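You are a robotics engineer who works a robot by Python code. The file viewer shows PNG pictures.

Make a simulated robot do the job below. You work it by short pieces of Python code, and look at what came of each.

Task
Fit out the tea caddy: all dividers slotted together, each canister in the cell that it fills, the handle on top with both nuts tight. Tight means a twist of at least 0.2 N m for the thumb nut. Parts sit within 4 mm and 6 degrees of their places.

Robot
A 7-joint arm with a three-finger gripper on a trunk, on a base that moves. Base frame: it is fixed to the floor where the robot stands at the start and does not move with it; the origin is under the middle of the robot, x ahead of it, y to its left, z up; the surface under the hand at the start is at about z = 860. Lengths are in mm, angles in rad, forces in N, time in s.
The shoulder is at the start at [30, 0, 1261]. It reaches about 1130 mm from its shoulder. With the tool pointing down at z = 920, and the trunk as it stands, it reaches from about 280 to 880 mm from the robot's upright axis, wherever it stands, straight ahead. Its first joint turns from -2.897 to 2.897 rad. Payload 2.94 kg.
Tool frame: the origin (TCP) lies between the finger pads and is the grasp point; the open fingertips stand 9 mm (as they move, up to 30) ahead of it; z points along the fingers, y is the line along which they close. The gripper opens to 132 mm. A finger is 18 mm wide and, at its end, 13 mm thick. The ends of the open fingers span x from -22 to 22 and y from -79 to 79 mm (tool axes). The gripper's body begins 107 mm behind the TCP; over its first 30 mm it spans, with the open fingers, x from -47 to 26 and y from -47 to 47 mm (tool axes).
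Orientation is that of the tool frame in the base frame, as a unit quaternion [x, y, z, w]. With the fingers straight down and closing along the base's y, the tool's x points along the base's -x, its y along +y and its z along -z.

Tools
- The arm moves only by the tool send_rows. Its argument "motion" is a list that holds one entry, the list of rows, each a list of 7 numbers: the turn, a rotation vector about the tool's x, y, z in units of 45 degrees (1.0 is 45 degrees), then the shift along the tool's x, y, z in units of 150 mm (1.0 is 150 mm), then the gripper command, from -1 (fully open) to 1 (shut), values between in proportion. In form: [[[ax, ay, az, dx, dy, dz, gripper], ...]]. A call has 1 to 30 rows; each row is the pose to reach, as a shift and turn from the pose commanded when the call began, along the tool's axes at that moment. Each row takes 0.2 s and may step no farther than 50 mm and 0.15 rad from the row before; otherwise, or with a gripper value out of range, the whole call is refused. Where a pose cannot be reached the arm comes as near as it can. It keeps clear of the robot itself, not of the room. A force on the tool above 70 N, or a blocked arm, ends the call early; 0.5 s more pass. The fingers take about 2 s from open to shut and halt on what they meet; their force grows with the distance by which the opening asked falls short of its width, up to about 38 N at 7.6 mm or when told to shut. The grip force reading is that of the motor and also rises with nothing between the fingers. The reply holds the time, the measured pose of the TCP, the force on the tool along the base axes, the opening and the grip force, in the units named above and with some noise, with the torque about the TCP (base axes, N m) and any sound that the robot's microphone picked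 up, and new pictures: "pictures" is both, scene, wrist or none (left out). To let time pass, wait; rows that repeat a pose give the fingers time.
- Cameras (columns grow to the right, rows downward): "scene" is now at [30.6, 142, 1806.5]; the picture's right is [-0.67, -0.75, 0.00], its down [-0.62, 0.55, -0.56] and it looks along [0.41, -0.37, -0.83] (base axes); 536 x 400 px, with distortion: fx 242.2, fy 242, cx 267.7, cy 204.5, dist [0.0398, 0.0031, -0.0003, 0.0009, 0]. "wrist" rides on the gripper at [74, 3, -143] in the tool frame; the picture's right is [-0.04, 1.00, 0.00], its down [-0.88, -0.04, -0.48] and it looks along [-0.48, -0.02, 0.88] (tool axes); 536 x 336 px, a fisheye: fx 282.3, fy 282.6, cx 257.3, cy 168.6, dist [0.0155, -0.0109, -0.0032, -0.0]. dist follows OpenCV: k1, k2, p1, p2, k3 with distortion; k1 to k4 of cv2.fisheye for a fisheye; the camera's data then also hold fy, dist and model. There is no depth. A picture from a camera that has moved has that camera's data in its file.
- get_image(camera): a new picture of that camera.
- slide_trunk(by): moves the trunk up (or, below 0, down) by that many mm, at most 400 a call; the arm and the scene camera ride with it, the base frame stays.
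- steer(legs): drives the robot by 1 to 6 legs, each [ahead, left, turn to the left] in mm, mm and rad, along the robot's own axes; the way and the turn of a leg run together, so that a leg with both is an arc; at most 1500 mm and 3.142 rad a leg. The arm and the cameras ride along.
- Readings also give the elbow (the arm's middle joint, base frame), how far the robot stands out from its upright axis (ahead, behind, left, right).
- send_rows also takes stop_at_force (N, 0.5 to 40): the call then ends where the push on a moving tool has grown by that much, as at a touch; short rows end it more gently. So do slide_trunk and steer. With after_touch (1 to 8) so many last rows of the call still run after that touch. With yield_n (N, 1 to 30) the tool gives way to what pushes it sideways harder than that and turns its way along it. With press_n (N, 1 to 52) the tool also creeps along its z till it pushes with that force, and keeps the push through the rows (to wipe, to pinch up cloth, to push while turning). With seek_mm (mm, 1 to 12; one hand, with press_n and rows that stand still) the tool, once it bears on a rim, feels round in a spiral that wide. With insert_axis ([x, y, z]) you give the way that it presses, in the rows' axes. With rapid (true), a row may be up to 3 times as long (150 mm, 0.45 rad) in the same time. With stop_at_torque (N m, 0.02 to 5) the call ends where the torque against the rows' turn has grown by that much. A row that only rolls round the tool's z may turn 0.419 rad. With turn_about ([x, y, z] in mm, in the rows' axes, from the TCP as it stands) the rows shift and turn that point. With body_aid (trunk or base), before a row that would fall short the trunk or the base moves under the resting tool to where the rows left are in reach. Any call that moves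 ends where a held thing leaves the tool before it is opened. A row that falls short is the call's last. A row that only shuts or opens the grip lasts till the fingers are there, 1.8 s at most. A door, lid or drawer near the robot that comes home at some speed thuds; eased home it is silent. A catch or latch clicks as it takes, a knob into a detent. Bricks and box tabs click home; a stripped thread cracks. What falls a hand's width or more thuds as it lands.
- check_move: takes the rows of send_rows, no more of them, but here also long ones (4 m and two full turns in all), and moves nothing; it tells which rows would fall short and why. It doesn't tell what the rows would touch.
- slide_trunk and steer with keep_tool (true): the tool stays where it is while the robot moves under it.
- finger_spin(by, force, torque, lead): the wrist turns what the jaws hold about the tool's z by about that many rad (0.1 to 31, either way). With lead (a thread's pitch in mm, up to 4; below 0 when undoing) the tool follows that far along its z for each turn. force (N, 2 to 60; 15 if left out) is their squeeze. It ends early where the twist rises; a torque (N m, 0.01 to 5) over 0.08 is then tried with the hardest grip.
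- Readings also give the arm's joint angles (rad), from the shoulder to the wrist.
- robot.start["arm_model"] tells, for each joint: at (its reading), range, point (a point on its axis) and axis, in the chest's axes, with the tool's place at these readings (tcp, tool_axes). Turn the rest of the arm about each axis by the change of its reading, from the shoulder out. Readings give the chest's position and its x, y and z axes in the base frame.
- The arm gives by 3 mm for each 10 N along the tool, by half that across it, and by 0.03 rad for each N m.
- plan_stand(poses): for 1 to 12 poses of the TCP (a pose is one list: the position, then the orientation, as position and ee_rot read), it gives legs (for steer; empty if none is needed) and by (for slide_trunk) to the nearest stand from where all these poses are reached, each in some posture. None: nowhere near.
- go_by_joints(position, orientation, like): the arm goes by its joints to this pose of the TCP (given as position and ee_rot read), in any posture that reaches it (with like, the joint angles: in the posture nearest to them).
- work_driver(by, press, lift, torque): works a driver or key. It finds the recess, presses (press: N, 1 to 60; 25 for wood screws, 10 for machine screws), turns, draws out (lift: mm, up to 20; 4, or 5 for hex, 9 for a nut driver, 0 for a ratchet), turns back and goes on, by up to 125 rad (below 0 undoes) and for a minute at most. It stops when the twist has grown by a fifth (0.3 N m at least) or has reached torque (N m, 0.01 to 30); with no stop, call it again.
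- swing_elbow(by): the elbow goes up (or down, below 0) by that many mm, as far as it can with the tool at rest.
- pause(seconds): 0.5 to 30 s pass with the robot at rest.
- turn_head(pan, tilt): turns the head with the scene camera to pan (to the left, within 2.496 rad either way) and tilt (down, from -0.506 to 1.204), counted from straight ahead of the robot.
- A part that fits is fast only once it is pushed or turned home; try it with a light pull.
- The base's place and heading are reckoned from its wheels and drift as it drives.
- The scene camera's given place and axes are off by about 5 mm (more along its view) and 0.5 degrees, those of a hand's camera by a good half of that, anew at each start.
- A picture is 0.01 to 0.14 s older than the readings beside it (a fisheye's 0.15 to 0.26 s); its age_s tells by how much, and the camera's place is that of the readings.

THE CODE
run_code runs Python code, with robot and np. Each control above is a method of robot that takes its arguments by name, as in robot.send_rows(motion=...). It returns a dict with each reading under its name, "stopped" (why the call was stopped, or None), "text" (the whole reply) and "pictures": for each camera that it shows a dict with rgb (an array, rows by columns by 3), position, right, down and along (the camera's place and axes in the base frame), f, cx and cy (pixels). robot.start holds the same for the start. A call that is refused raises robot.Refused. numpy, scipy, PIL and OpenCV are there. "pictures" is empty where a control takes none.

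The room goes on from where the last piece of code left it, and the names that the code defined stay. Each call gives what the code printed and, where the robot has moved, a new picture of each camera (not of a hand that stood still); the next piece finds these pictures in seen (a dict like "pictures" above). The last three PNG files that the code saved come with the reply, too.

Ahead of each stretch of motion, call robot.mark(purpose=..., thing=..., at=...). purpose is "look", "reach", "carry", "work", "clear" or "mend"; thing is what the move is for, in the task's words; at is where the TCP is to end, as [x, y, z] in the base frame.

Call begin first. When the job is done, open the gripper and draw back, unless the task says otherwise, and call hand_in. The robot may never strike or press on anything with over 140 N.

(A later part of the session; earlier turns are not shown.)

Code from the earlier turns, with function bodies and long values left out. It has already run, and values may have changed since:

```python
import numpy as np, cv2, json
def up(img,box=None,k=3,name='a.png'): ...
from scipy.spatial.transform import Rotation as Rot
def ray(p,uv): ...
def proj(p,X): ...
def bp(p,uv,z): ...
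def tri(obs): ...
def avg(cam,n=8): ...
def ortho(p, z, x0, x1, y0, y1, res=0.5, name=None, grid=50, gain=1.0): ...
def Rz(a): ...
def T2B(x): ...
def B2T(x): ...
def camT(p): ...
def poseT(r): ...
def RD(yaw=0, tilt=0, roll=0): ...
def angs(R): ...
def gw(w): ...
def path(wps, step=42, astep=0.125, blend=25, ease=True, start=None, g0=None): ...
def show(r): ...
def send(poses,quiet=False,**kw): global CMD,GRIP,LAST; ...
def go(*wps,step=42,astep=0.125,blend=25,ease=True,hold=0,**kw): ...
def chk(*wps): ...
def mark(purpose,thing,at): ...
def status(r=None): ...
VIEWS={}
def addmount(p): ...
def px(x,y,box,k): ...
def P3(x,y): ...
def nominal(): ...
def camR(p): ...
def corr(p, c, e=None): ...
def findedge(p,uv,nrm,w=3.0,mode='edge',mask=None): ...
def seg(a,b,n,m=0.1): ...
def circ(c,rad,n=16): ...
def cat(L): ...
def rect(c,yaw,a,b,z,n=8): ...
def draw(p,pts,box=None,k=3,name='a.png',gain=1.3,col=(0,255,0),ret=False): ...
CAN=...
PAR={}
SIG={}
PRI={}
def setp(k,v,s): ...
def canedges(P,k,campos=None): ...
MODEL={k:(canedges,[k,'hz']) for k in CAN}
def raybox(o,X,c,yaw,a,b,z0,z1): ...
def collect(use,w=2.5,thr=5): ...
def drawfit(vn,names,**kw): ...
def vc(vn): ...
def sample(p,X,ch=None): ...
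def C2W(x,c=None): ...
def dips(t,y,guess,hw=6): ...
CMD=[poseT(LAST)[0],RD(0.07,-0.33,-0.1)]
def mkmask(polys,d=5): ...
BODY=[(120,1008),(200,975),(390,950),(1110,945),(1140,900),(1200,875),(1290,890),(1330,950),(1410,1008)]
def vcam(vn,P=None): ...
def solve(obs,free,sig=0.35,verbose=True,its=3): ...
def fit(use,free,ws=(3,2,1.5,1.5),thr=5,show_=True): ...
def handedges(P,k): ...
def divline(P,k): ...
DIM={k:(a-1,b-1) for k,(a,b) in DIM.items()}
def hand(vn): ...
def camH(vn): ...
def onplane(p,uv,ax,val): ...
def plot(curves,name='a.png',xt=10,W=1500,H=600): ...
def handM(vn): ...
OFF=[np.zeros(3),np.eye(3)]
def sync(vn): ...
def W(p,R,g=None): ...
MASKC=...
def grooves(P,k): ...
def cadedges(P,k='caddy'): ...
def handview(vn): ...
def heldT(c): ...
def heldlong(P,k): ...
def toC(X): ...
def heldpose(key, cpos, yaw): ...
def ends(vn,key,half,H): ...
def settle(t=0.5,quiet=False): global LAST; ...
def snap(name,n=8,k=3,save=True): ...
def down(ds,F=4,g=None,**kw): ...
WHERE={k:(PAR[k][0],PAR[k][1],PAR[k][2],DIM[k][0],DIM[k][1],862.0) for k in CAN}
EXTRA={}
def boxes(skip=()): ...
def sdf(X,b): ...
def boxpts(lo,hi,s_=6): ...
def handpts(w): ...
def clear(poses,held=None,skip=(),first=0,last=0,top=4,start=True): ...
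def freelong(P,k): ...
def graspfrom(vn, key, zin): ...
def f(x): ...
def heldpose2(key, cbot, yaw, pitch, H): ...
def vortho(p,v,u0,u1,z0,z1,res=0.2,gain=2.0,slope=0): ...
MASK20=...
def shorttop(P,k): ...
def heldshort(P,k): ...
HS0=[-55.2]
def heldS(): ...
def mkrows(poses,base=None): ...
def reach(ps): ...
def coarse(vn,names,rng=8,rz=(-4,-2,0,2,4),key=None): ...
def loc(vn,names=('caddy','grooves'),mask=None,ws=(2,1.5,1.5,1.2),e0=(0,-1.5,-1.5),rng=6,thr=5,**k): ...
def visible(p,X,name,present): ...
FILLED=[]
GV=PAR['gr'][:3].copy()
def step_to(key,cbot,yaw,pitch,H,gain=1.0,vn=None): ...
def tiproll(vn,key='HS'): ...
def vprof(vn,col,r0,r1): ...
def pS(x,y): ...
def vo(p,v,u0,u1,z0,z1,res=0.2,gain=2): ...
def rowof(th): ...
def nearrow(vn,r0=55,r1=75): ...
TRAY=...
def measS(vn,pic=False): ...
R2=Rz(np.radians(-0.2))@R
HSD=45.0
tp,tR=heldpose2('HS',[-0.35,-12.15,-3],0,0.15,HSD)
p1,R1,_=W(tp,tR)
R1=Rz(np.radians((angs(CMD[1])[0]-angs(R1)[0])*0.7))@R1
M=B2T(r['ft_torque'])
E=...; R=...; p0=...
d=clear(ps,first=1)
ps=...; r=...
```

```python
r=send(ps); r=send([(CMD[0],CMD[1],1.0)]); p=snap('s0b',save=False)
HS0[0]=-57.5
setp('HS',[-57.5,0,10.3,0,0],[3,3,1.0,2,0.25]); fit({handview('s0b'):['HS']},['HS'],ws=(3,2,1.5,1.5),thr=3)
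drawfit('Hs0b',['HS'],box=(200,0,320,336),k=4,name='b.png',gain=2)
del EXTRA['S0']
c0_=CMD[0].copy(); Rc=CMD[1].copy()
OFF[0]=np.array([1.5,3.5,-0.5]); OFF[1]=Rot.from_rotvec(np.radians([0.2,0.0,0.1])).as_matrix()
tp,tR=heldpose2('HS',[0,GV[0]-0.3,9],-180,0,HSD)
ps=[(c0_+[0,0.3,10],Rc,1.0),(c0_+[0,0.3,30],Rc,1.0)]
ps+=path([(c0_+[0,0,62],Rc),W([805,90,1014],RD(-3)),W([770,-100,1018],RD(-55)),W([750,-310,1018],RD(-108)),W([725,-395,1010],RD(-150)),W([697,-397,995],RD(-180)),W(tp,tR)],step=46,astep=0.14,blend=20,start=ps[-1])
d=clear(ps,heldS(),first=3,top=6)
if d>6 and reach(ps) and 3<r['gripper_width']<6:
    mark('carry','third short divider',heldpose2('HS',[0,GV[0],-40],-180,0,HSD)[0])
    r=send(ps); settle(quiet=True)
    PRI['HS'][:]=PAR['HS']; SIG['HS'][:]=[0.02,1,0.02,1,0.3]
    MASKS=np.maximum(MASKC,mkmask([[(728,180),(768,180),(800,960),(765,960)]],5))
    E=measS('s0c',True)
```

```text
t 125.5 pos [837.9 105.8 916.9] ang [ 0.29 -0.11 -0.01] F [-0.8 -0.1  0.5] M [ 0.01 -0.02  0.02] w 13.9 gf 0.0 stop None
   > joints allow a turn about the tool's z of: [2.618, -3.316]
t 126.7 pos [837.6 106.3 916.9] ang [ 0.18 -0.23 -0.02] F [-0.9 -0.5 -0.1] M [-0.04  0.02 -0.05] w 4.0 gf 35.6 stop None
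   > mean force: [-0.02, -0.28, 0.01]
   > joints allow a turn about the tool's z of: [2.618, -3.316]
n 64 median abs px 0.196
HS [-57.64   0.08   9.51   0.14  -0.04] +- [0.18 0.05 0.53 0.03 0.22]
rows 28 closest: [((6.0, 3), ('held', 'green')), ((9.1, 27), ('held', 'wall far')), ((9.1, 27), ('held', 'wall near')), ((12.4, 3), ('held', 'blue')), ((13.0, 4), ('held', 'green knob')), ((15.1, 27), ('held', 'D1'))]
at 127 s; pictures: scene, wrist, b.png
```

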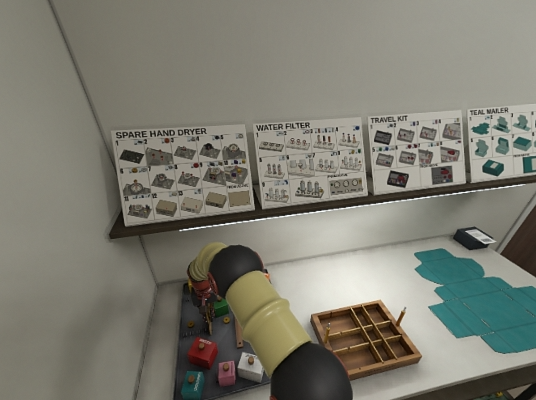

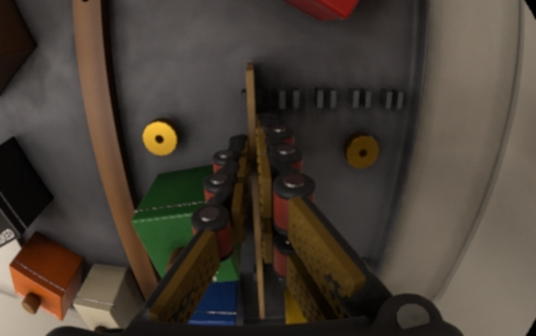

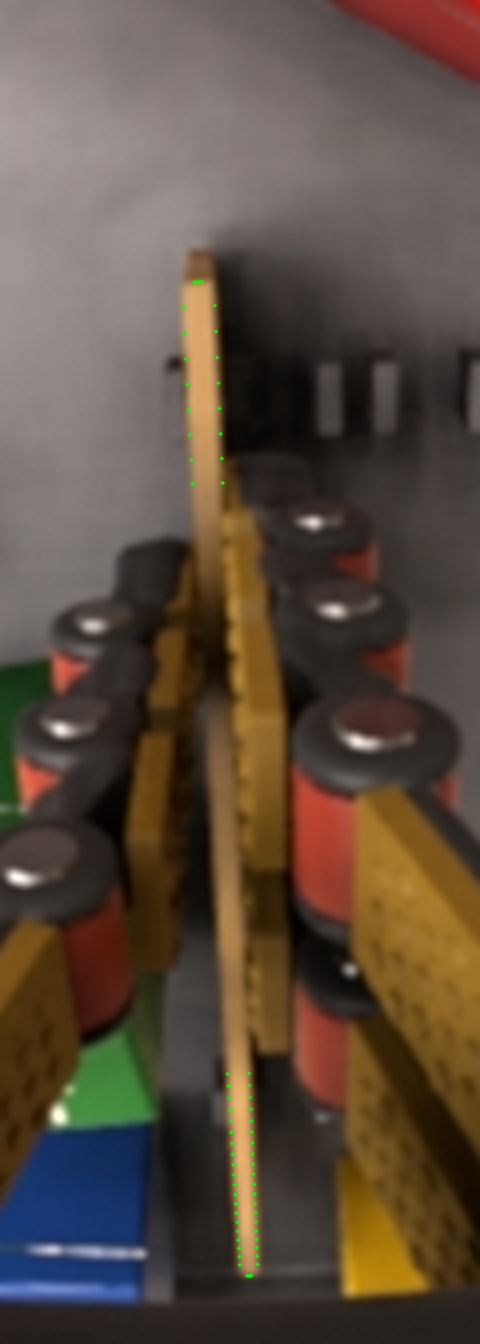

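```python
ps=[(c0_+[0,0.3,10],Rc,1.0),(c0_+[0,1.5,30],Rc,1.0)]
ps+=path([(c0_+[0,8,62],Rc),W([805,105,1016],RD(-2)),W([770,-100,1020],RD(-55)),W([750,-310,1018],RD(-108)),W([725,-395,1010],RD(-150)),W([697,-397,995],RD(-180)),W(tp,tR)],step=46,astep=0.14,blend=20,start=ps[-1])
d=clear(ps,heldS(),first=3,top=8)
if d>6 and reach(ps):
    mark('carry','third short divider',heldpose2('HS',[0,GV[0],-40],-180,0,HSD)[0])
    r=send(ps); settle(quiet=True)
    PRI['HS'][:]=PAR['HS']; SIG['HS'][:]=[0.02,1,0.02,1,0.3]
    MASKS=np.maximum(MASKC,mkmask([[(728,180),(768,180),(800,960),(765,960)]],5))
    E=measS('s0c',True)
```

```text
rows 28 closest: [((9.1, 27), ('held', 'wall far')), ((9.1, 27), ('held', 'wall near')), ((13.8, 3), ('held', 'green')), ((15.1, 27), ('held', 'D1')), ((15.1, 27), ('held', 'D2')), ((19.2, 4), ('held', 'green knob')), ((21.4, 3), ('held', 'blue')), ((22.3, 9), ('held', 'black knob'))]
every row is in reach
t 133.5 pos [ 696.7 -391.5  972. ] ang [-179.71   -0.07   -0.47] F [ 0.8  0.1 -1. ] M [-0.01 -0.02  0.03] w 4.0 gf 35.4 stop None
   > joints allow a turn about the tool's z of: [0.349, -5.585]
n 210 median abs px 0.088
e_s0c [ 2.01 -2.63 -1.05 -2.41  4.22 -0.28] +- [0.17 0.33 0.2  1.01 0.8  0.59]
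n 60 median abs px 0.157
HS [-57.64   0.24   9.51   0.01  -0.17] +- [0.02 0.05 0.02 0.03 0.13]
bottom ends in caddy frame [[111.03, 77.43, 6.88], [-107.37, 76.63, 8.18]] mid [ 1.83 77.03  7.53]
hand [ 698.29 -394.73  970.94] [-179.72    0.18   -0.33] cmd-hand [-0.64  3.58  1.19] [-0.13 -0.22  0.02]
at 134 s; pictures: scene, wrist, w.png, a.png
```

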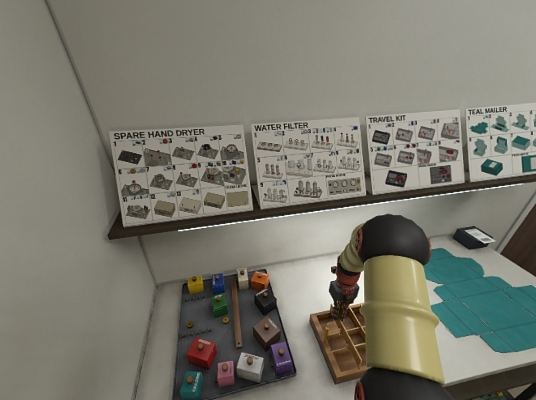

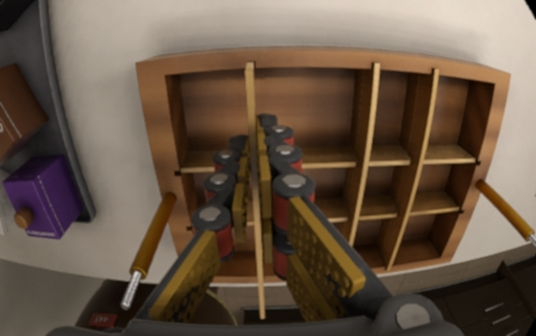

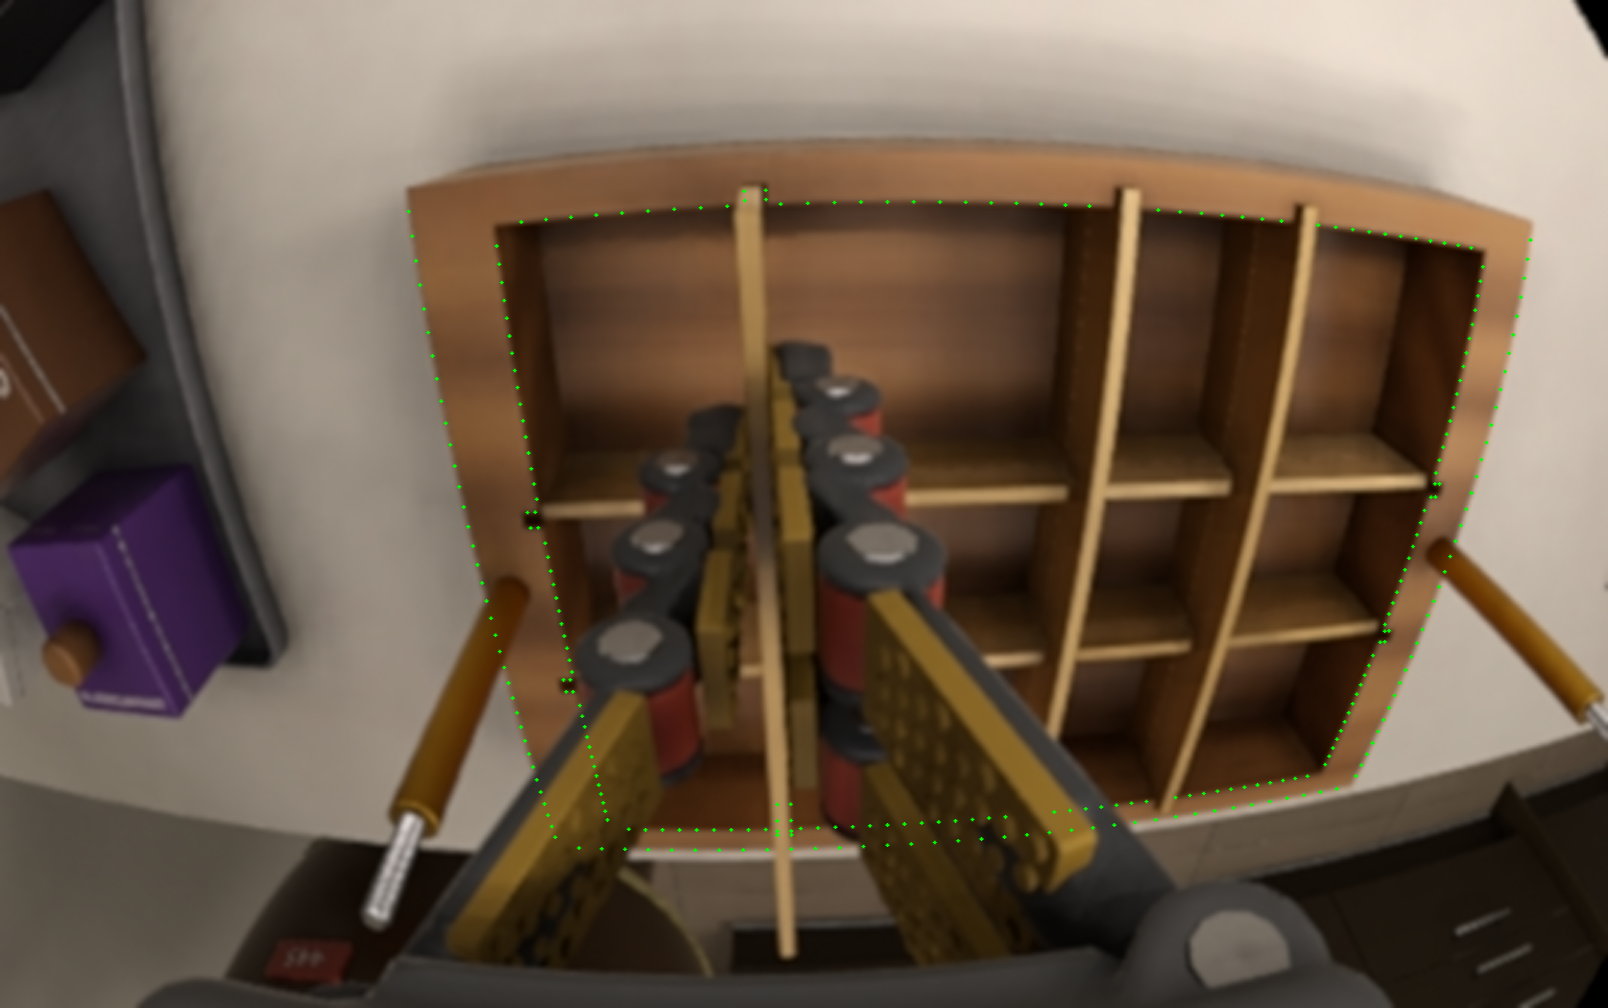

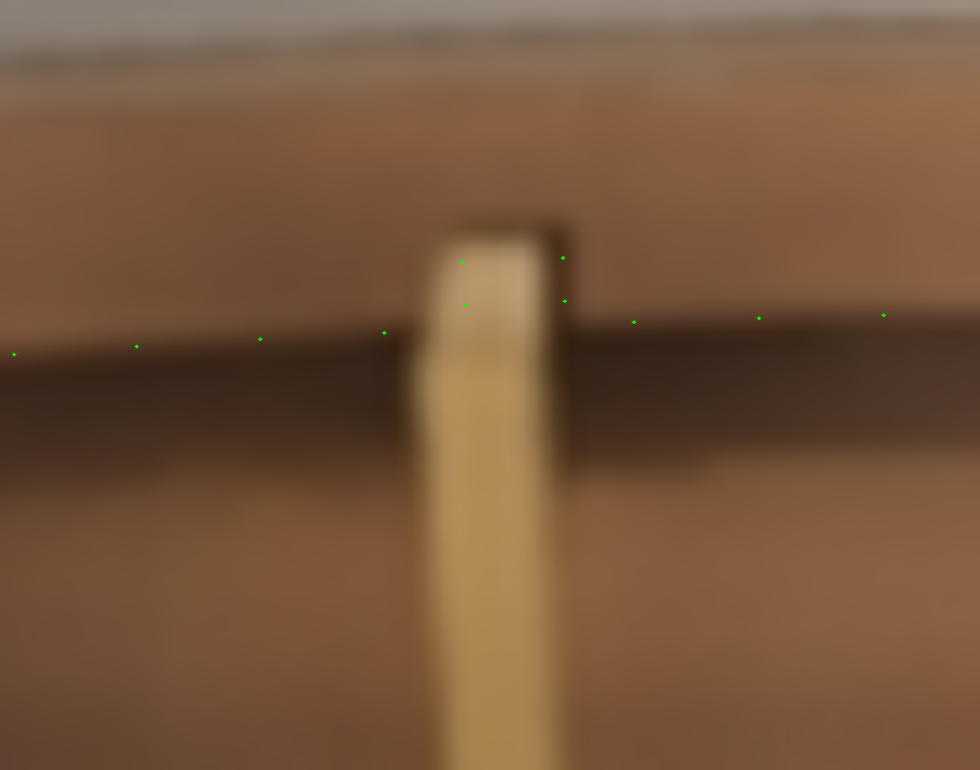

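```python
r=send([step_to('HS',[0.3,GV[0]-0.35,2.5],-180,0,HSD,0.75)]); settle()
E=measS('s0d',True); print('target',GV[0]-0.35)
```

```text
t 134.7 pos [ 696.2 -392.1  967.3] ang [-179.58   -0.35    0.08] F [-0.1  1.  -0.5] M [-0.03  0.03  0.03] w 4.0 gf 36.2 stop None
   > joints allow a turn about the tool's z of: [0.175, -5.585]
t 135.2 pos [ 696.1 -392.2  967. ] ang [-179.58   -0.24    0.09] F [0.1 0.3 0.3] M [ 0.01 -0.04  0.  ] w 4.0 gf 36.0 stop None
   > mean force: [0.26, -0.07, -0.19]
n 217 median abs px 0.096
e_s0d [ 1.37 -2.06 -1.06 -2.34  2.81 -2.26] +- [0.16 0.31 0.2  0.94 0.79 0.58]
n 61 median abs px 0.151
HS [-57.65   0.22   9.5    0.02  -0.15] +- [0.02 0.05 0.02 0.03 0.13]
bottom ends in caddy frame [[110.13, 77.18, 2.32], [-108.27, 76.36, 2.61]] mid [ 0.93 76.77  2.46]
hand [ 697.13 -394.46  966.13] [-179.71   -0.08    0.22] cmd-hand [-0.87  3.36  1.32] [ 0.18 -0.22 -0.14]
target 76.98214276564717
at 135 s; pictures: scene, wrist, w.png, a.png
```

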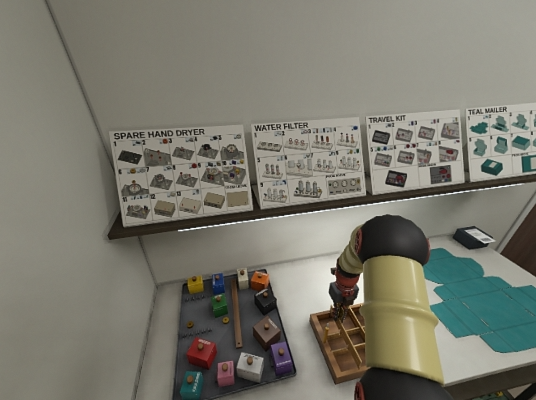

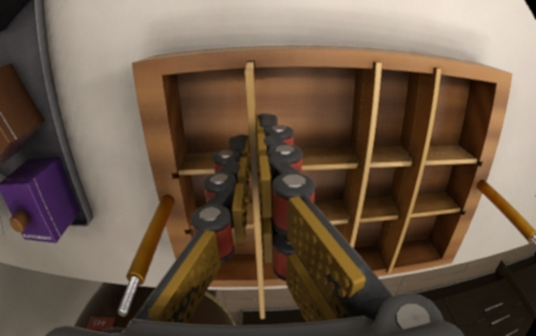

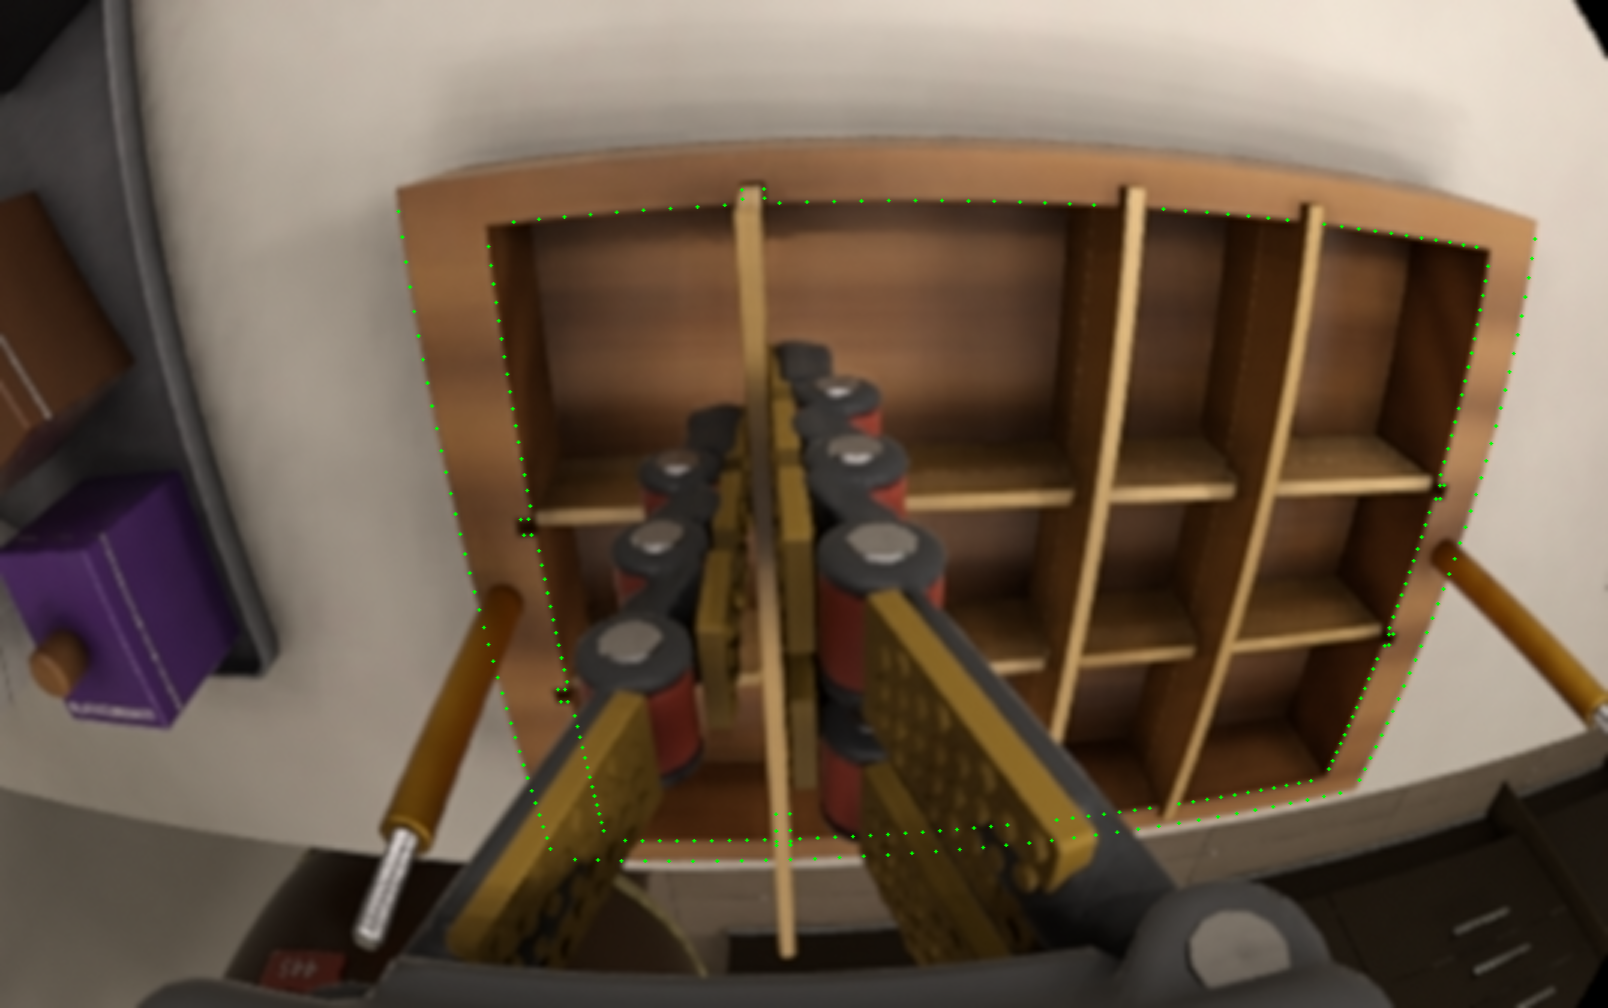

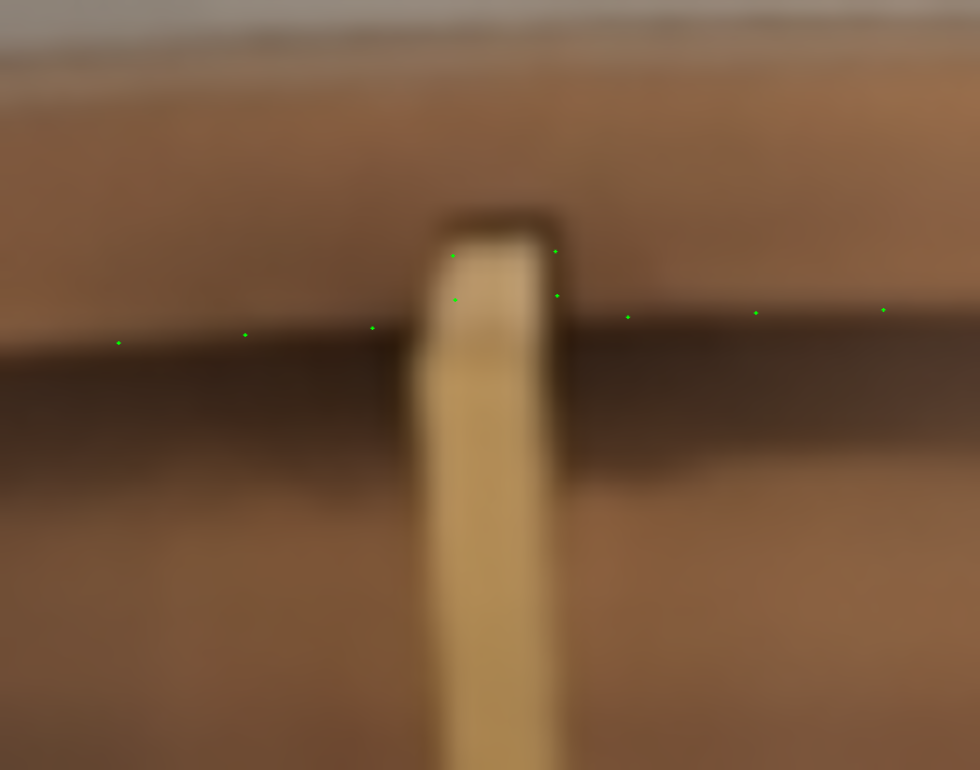

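```python
p1,R1,_=step_to('HS',[0.4,GV[0]-0.45,2.4],-180,0,HSD,1.0)
r=send([(p1+[0,0,-d],R1,1.0) for d in(0.5,2,3.5,4.8)]); settle()
E=measS('s0e')
```

```text
t 137.0 pos [ 693.  -392.   963.4] ang [-179.94   -0.32   -0.26] F [ 1.  -1.9  1.5] M [-0.06 -0.09 -0.03] w 4.0 gf 35.1 stop None
   > joints allow a turn about the tool's z of: [0.349, -5.585]
t 137.5 pos [ 694.3 -391.2  962.8] ang [-179.82   -0.43   -0.28] F [ 0.8 -2.4  0.2] M [-0.09 -0.03 -0.02] w 4.0 gf 34.9 stop None
   > mean force: [-0.29, -2.33, 0.82]
n 217 median abs px 0.1
e_s0e [ 1.16 -2.26 -2.12 -4.67  4.15 -1.53] +- [0.16 0.31 0.2  0.96 0.79 0.56]
n 64 median abs px 0.198
HS [-57.65   0.17   9.5    0.05  -0.14] +- [0.02 0.05 0.02 0.03 0.13]
bottom ends in caddy frame [[107.98, 77.67, -2.72], [-110.42, 77.73, -2.94]] mid [-1.22 77.7  -2.83]
hand [ 694.87 -394.01  960.95] [-179.91   -0.19   -0.01] cmd-hand [0.8  2.59 1.71] [ 0.17 -0.18 -0.16]
at 137 s; pictures: scene, wrist
```

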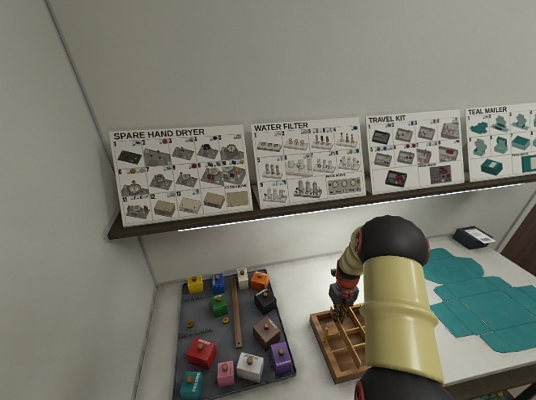

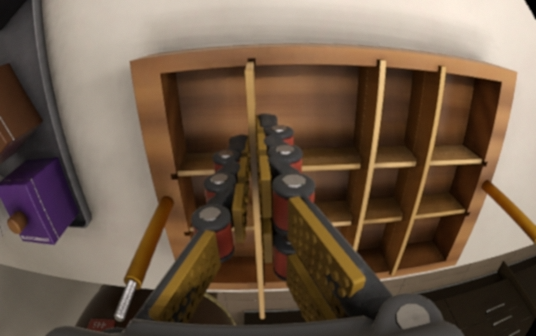

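```python
p0,R=CMD
r=send([(p0+[1.4,-0.6,-d],R,1.0) for d in(0.5,2,5,8)],stop_at_force=6)
M=B2T(r['ft_torque'])
E=measS('s0f')
if abs(M[1])<0.15 and not r['stopped']:
    du=np.clip(0.3-E[:,0].mean(),-0.5,0.5); p0,R=CMD
    r=send([(p0+[du,0,-d],R,1.0) for d in np.cumsum([3,4,4,4,4,4,3,2,2,2,2])],stop_at_force=8)
    E=measS('s0g',True)
```

```text
t 138.6 pos [ 695.1 -392.9  955.8] ang [-179.82   -0.18   -0.48] F [-0.  -0.7  0.3] M [-0.01  0.01  0.  ] w 4.0 gf 35.6 stop None
   > joints allow a turn about the tool's z of: [0.349, -5.585]
n 204 median abs px 0.077
e_s0f [ 1.09 -1.32  0.53 -3.16  1.07 -0.47] +- [0.16 0.32 0.2  1.   0.83 0.56]
n 64 median abs px 0.201
HS [-57.65   0.16   9.5    0.05  -0.08] +- [0.02 0.05 0.02 0.03 0.12]
bottom ends in caddy frame [[109.18, 77.42, -7.25], [-109.22, 77.27, -7.39]] mid [-0.02 77.34 -7.32]
hand [ 696.09 -394.59  956.39] [-179.85   -0.12   -0.3 ] cmd-hand [ 0.97  2.57 -1.73] [-0.12 -0.26 -0.22]
t 141.6 pos [ 695.6 -391.7  925.7] ang [-179.82   -0.18   -0.48] F [0.6 0.4 0.6] M [ 0.03  0.01 -0.01] w 4.0 gf 35.4 stop stopped in row 11: the force on the tool changed by as much as was asked; the commanded pose now lies on the row's line, as far along as the tool got
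   > joints allow a turn about the tool's z of: [0.349, -5.585]
   > stopped in row 11: the force on the tool changed by as much as was asked; the commanded pose now lies on the row's line, as far along as the tool got
n 188 median abs px 0.074
e_s0g [ 1.14 -2.39 -1.76 -2.78  0.73  0.03] +- [0.12 0.27 0.19 0.88 0.8  0.53]
n 64 median abs px 0.317
HS [-57.65   0.1    9.5    0.04  -0.34] +- [0.02 0.05 0.02 0.04 0.12]
bottom ends in caddy frame [[109.57, 77.62, -40.12], [-108.83, 77.31, -39.37]] mid [  0.37  77.46 -39.75]
hand [ 696.66 -394.52  923.98] [-179.82   -0.14   -0.32] cmd-hand [-1.04  2.78  1.72] [ 0.16 -0.04 -0.  ]
at 142 s; pictures: scene, wrist, w.png, a.png
```

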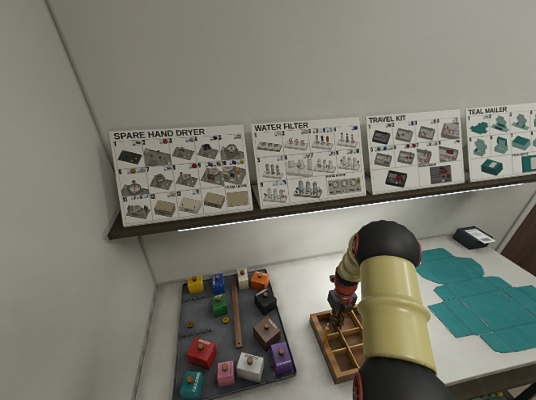

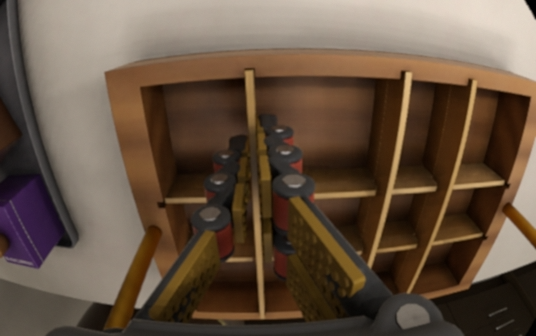

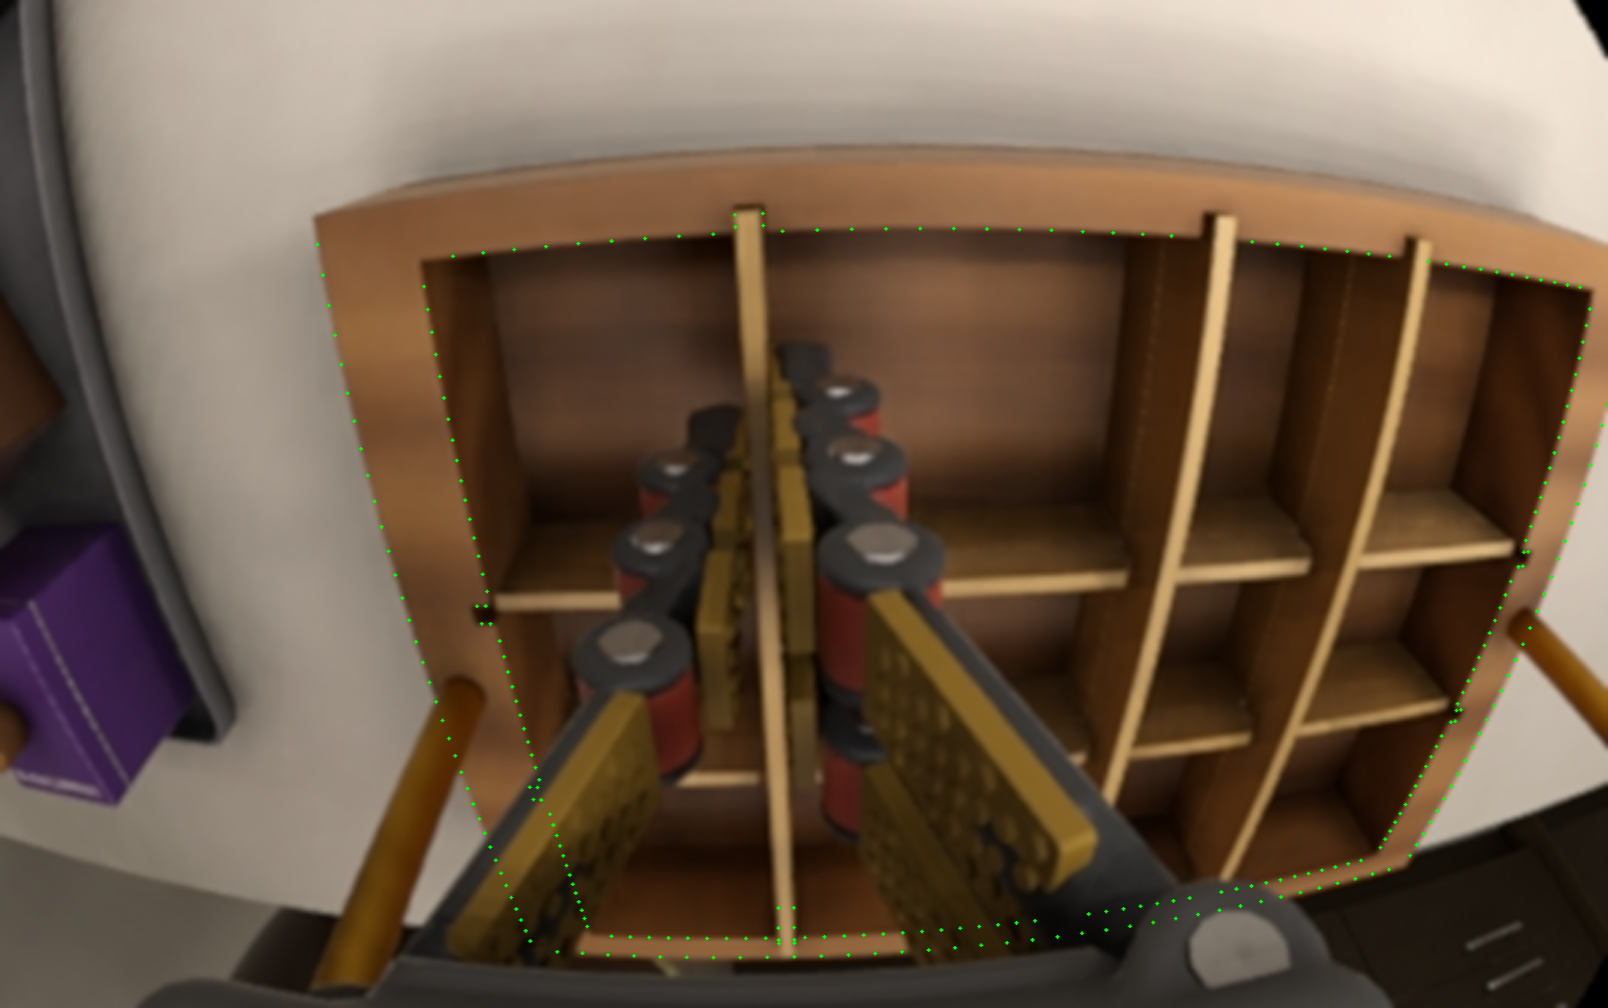

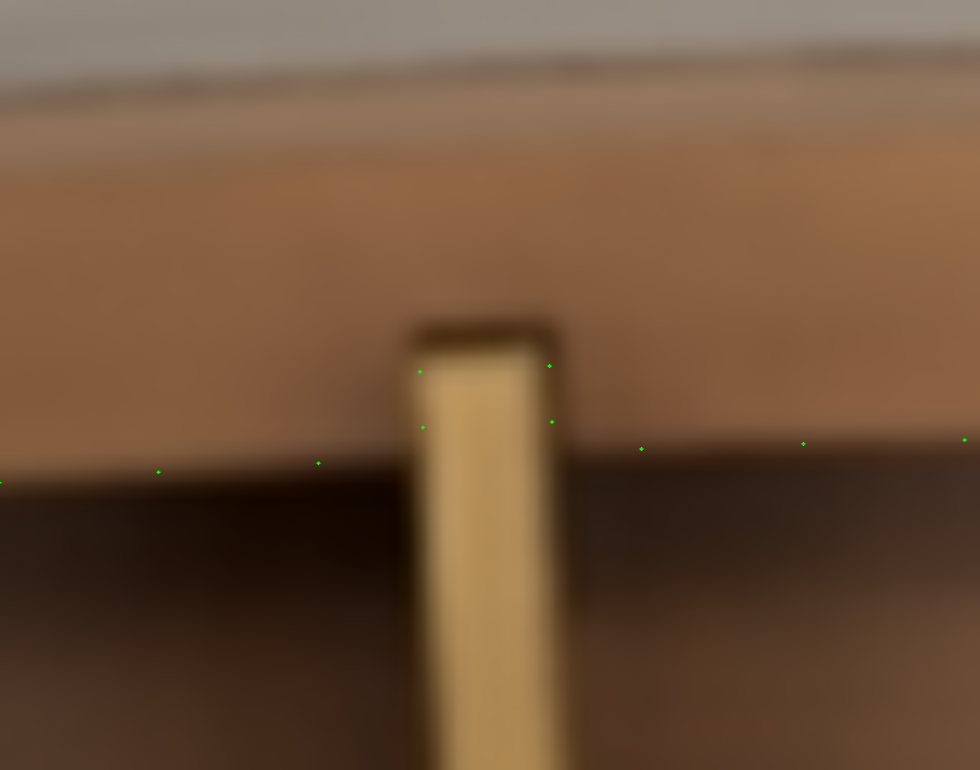

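```python
FILLED.append(77.3)
EXTRA['P0']=(PAR['caddy'][0],PAR['caddy'][1]+77.4,0,218,4,870,914)
CU=[-71.45,-6.0,65.4]; CVv=[110.0,32.6,-38.7,-104.0]
CELL={'purple':(2,0),'brown':(2,1),'red':(0,1),'white':(1,1),'pink':(1,2),'teal':(1,0),'green':(0,0),'black':(2,3),'orange':(0,3),'cream':(2,2),'blue':(1,3),'yellow':(0,2)}
# turn (deg) from the model yaw that points a canister's label edge to the front
LAB={'purple':180,'brown':-90,'red':0,'white':0,'pink':-90,'teal':-90,'green':0,'black':0,'orange':0,'cream':0,'blue':90,'yellow':-90}
def wrap(a,c=0): return (a-c+180)%360-180+c
ZF=-39.6; HC=59.6
for k in CAN:
    yf=wrap(180-LAB[k]); a,b=DIM[k]; du,dv=(a,b) if abs(yf)%180==0 else (b,a); r_,c_=CELL[k]
    print(k,'final yaw',yf,'size',du,dv,'cell',[67.3,55.55,79.35][r_],[61.3,85.35,49.2,73.4][c_],'turn',round(wrap(yf-PAR[k][2]),1))
    WHERE[k]=(PAR[k][0],PAR[k][1],PAR[k][2],a,b,862.0)
def autoMask(w,margin=1.2):
    m=cv2.dilate(mkmask([BODY],1),np.ones((5,5),np.uint8)); ch=camH('s0g'); tip=30-21*(w/132)**2.3; h=w/2; e=margin
    def hull(P): cv2.fillConvexPoly(m,cv2.convexHull(np.round(proj(ch,P)).astype(np.int32)),1)
    for x0,x1,s_ in[(-23,23,1),(-10,10,-1)]:
        for (z0,z1,t) in[(tip-22,tip+1,14),(tip-92,tip-22,21)]:
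            hull(boxpts([x0-e,min(s_*(h-e),s_*(h+t+e)),z0],[x1+e,max(s_*(h-e),s_*(h+t+e)),z1],8))
        hull(np.vstack([boxpts([x0-e,min(s_*(h+2),s_*(h+22)),tip-92],[x1+e,max(s_*(h+2),s_*(h+22)),tip-85],8),boxpts([x0,min(s_*19,s_*42),-107],[x1,max(s_*19,s_*42),-105],8)]))
    return cv2.dilate(m,np.ones((3,3),np.uint8))
HELDBOX=[None]
def visible(p,X,name,present):
    o=p['position']; v=np.ones(len(X),bool); c=PAR['caddy']
    if name in('HL','HS','FL'): return v
    if name=='HK':
        oo,R=heldR(PAR['HK']); a,b=DIM[CUR[0]]; o_=(o-oo)@R; X_=(X-oo)@R
        v&=~raybox(o_,X_,[0,0],0,a-1.2,b-1.2,0.5,HC-0.3); v&=~raybox(o_,X_,[0,0],0,24,24,-21,0); return v
    for k,(u_,v_,y,a,b,z0) in WHERE.items():
        own=name in(k,'K'+k); m=-0.6 if own else 2.5
        if name==k: u_,v_,y=PAR[k][:3]
        v&=~raybox(o,X,[u_,v_],y,a+2*m,b+2*m,z0+0.5,z0+HC+m)
        hk=raybox(o,X,[u_,v_],0,23,23,z0+HC,z0+81)
        if own: hk&=X[:,2]<z0+75
        v&=~hk
    if HELDBOX[0] is not None: b=HELDBOX[0]; v&=~raybox(o,X,b[:2],b[2],b[3]+10,b[4]+10,b[5]-2,b[6]+3)
    if name in('caddy','grooves','grid'):
        for s_ in(-1,1): v&=~raybox(o,X,[c[0],c[1]+s_*154.3],0,15,15,c[7]-1,1028)
        Y=toC(X)
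    if name=='caddy':
        low=X[:,2]<c[7]-10; oc=toC(o)[0]
        side=np.abs(Y[:,0])>c[3]/2+c[5]-0.5; out=np.where(side,np.sign(Y[:,0])*(oc[0]-Y[:,0]),np.sign(Y[:,1])*(oc[1]-Y[:,1]))
        v&=~low|(out>40)
        outer=side|(np.abs(Y[:,1])>c[4]/2+c[6]-0.5); v&=~(outer&~low&(out>0)&(out<25))
    if name=='grooves': v&=(np.abs(Y[:,1])>130)&(Y[:,2]>-1)
    if name in('caddy','grid'):
        for vv in GV: v&=~raybox(o,X,[c[0],c[1]+vv],0,222,7,c[7]-1,c[7]+7)|(Y[:,2]>3)
    return v
def gridedges(P,k):
    c=P['caddy']; g=P['grid']; L=[]
    for i,vv in enumerate(g[:3]):
        for e in(-2.05,2.05): L.append(seg([-102,vv+e,g[5]],[102,vv+e,g[5]],20,0))
    for uu in g[3:5]:
        for a,b in[(86,136),(-3,68),(-56,-21),(-136,-74)]:
            for e in(-2.05,2.05): L.append(seg([uu+e,a,g[6]],[uu+e,b,g[6]],6,0))
    X,T=cat(L); return C2W(X,c),T@Rz(np.radians(c[2])).T
setp('grid',[77.4,-12.2,-65.5,-35.5,23.9,5,-6],[.4,.4,.4,.4,.4,1,1]); MODEL['grid']=(gridedges,['caddy','grid'])
CUR=[None]
def heldR(c): return np.array(c[:3]),Rot.from_rotvec(np.radians([c[4],c[5],0])).as_matrix()@HKR[0]@Rz(np.radians(c[3]))
HKR=[np.eye(3)]
def heldcan(P,k):
    o,R=heldR(P[k]); a,b=DIM[CUR[0]]; a+=.3; b+=.3
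    L=[rect([0,0],0,a,b,0,14),rect([0,0],0,a,b,HC,10)]+[seg([sx*a/2,sy*b/2,12],[sx*a/2,sy*b/2,HC-3],4,0) for sx in(-1,1) for sy in(-1,1)]
    X,T=cat(L); return o+X@R.T,T@R.T
MODEL['HK']=(heldcan,['HK'])
for vn in('s0c','s0d','s0g','s1h'):
    VIEWS[vn]['mask']=np.maximum(MASKC,mkmask([[(728,180),(768,180),(800,975),(765,975)]],5))
fit({vn:['grid'] for vn in('s0c','s0d','s0g','s1h')},['grid'],ws=(1.5,1.2))
im=VIEWS['d1a']['rgb'].copy(); im[autoMask(30.5)>0]//=2; up(im,None,2,'a.png')
mark('clear','third short divider',CMD[0]+[0,0,60])
r=send([(CMD[0],CMD[1],gw(22))])
OFF[0]=np.array([-0.5,1.5,1.5]); OFF[1]=np.eye(3)
k='purple'; hy=wrap(PAR[k][2]-90)
ps=path([(CMD[0]+[0,0,65],CMD[1],gw(24)),W([715,-320,1005],RD(-155),gw(30)),W([680,-220,1015],RD(-115),gw(38)),W([PAR[k][0],PAR[k][1],1008],RD(hy)),W([PAR[k][0],PAR[k][1],985],RD(hy))],blend=20,step=44,astep=0.135)
d=clear(ps,first=1)
if d>8 and reach(ps):
    mark('reach','purple canister',[PAR[k][0],PAR[k][1],953]); r=send(ps); settle(); p=snap('purple_a')
```

```text
purple final yaw 0 size 76 58 cell 79.35 61.3 turn -0.7
brown final yaw -90 size 76 82 cell 79.35 85.35 turn -116.3
red final yaw -180 size 64 82 cell 67.3 85.35 turn -150.4
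white final yaw -180 size 52 82 cell 55.55 85.35 turn -153.4
pink final yaw -90 size 52 46 cell 55.55 49.2 turn -84.8
teal final yaw -90 size 52 58 cell 55.55 61.3 turn -73.7
green final yaw -180 size 64 58 cell 67.3 61.3 turn 172.1
black final yaw -180 size 76 70 cell 79.35 73.4 turn 158.3
orange final yaw -180 size 64 70 cell 67.3 73.4 turn -148.2
cream final yaw -180 size 76 46 cell 79.35 49.2 turn -177.9
blue final yaw 90 size 52 70 cell 55.55 73.4 turn 89.0
yellow final yaw -90 size 64 46 cell 67.3 49.2 turn -93.4
n 439 median abs px 0.287
grid [ 77.47 -12.14 -65.56 -35.34  23.74   4.57  -5.89] +- [0.3  0.11 0.13 0.06 0.06 0.19 0.06]
t 142.6 pos [ 695.6 -393.   923.8] ang [-179.82   -0.07   -0.47] F [-0.3  0.   0.2] M [0.03 0.02 0.  ] w 22.1 gf 0.3 stop None
   > mean force: [0.08, -0.27, 0.41]
   > joints allow a turn about the tool's z of: [0.349, -5.585]
rows 16 closest: [((17.0, 1), ('hand', 'P0')), ((17.1, 15), ('hand', 'purple knob')), ((28.0, 1), ('hand', 'D1')), ((32.2, 1), ('hand', 'wall far'))]
every row is in reach
t 146.7 pos [ 626.8 -146.   984.8] ang [-89.5    0.23   0.11] F [-0.8  0.5 -0.2] M [-0.03 -0.03  0.03] w 38.4 gf 0.0 stop None
   > joints allow a turn about the tool's z of: [1.396, -4.538]
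t 147.2 pos [ 626.8 -146.   984.9] ang [-89.5    0.23   0.11] F [-0.8  0.7  0.6] M [ 0.01  0.02 -0.02] w 38.4 gf 0.0 stop None
   > mean force: [0.06, -0.53, 0.37]
at 147 s; pictures: scene, wrist, a.png, w.png
```

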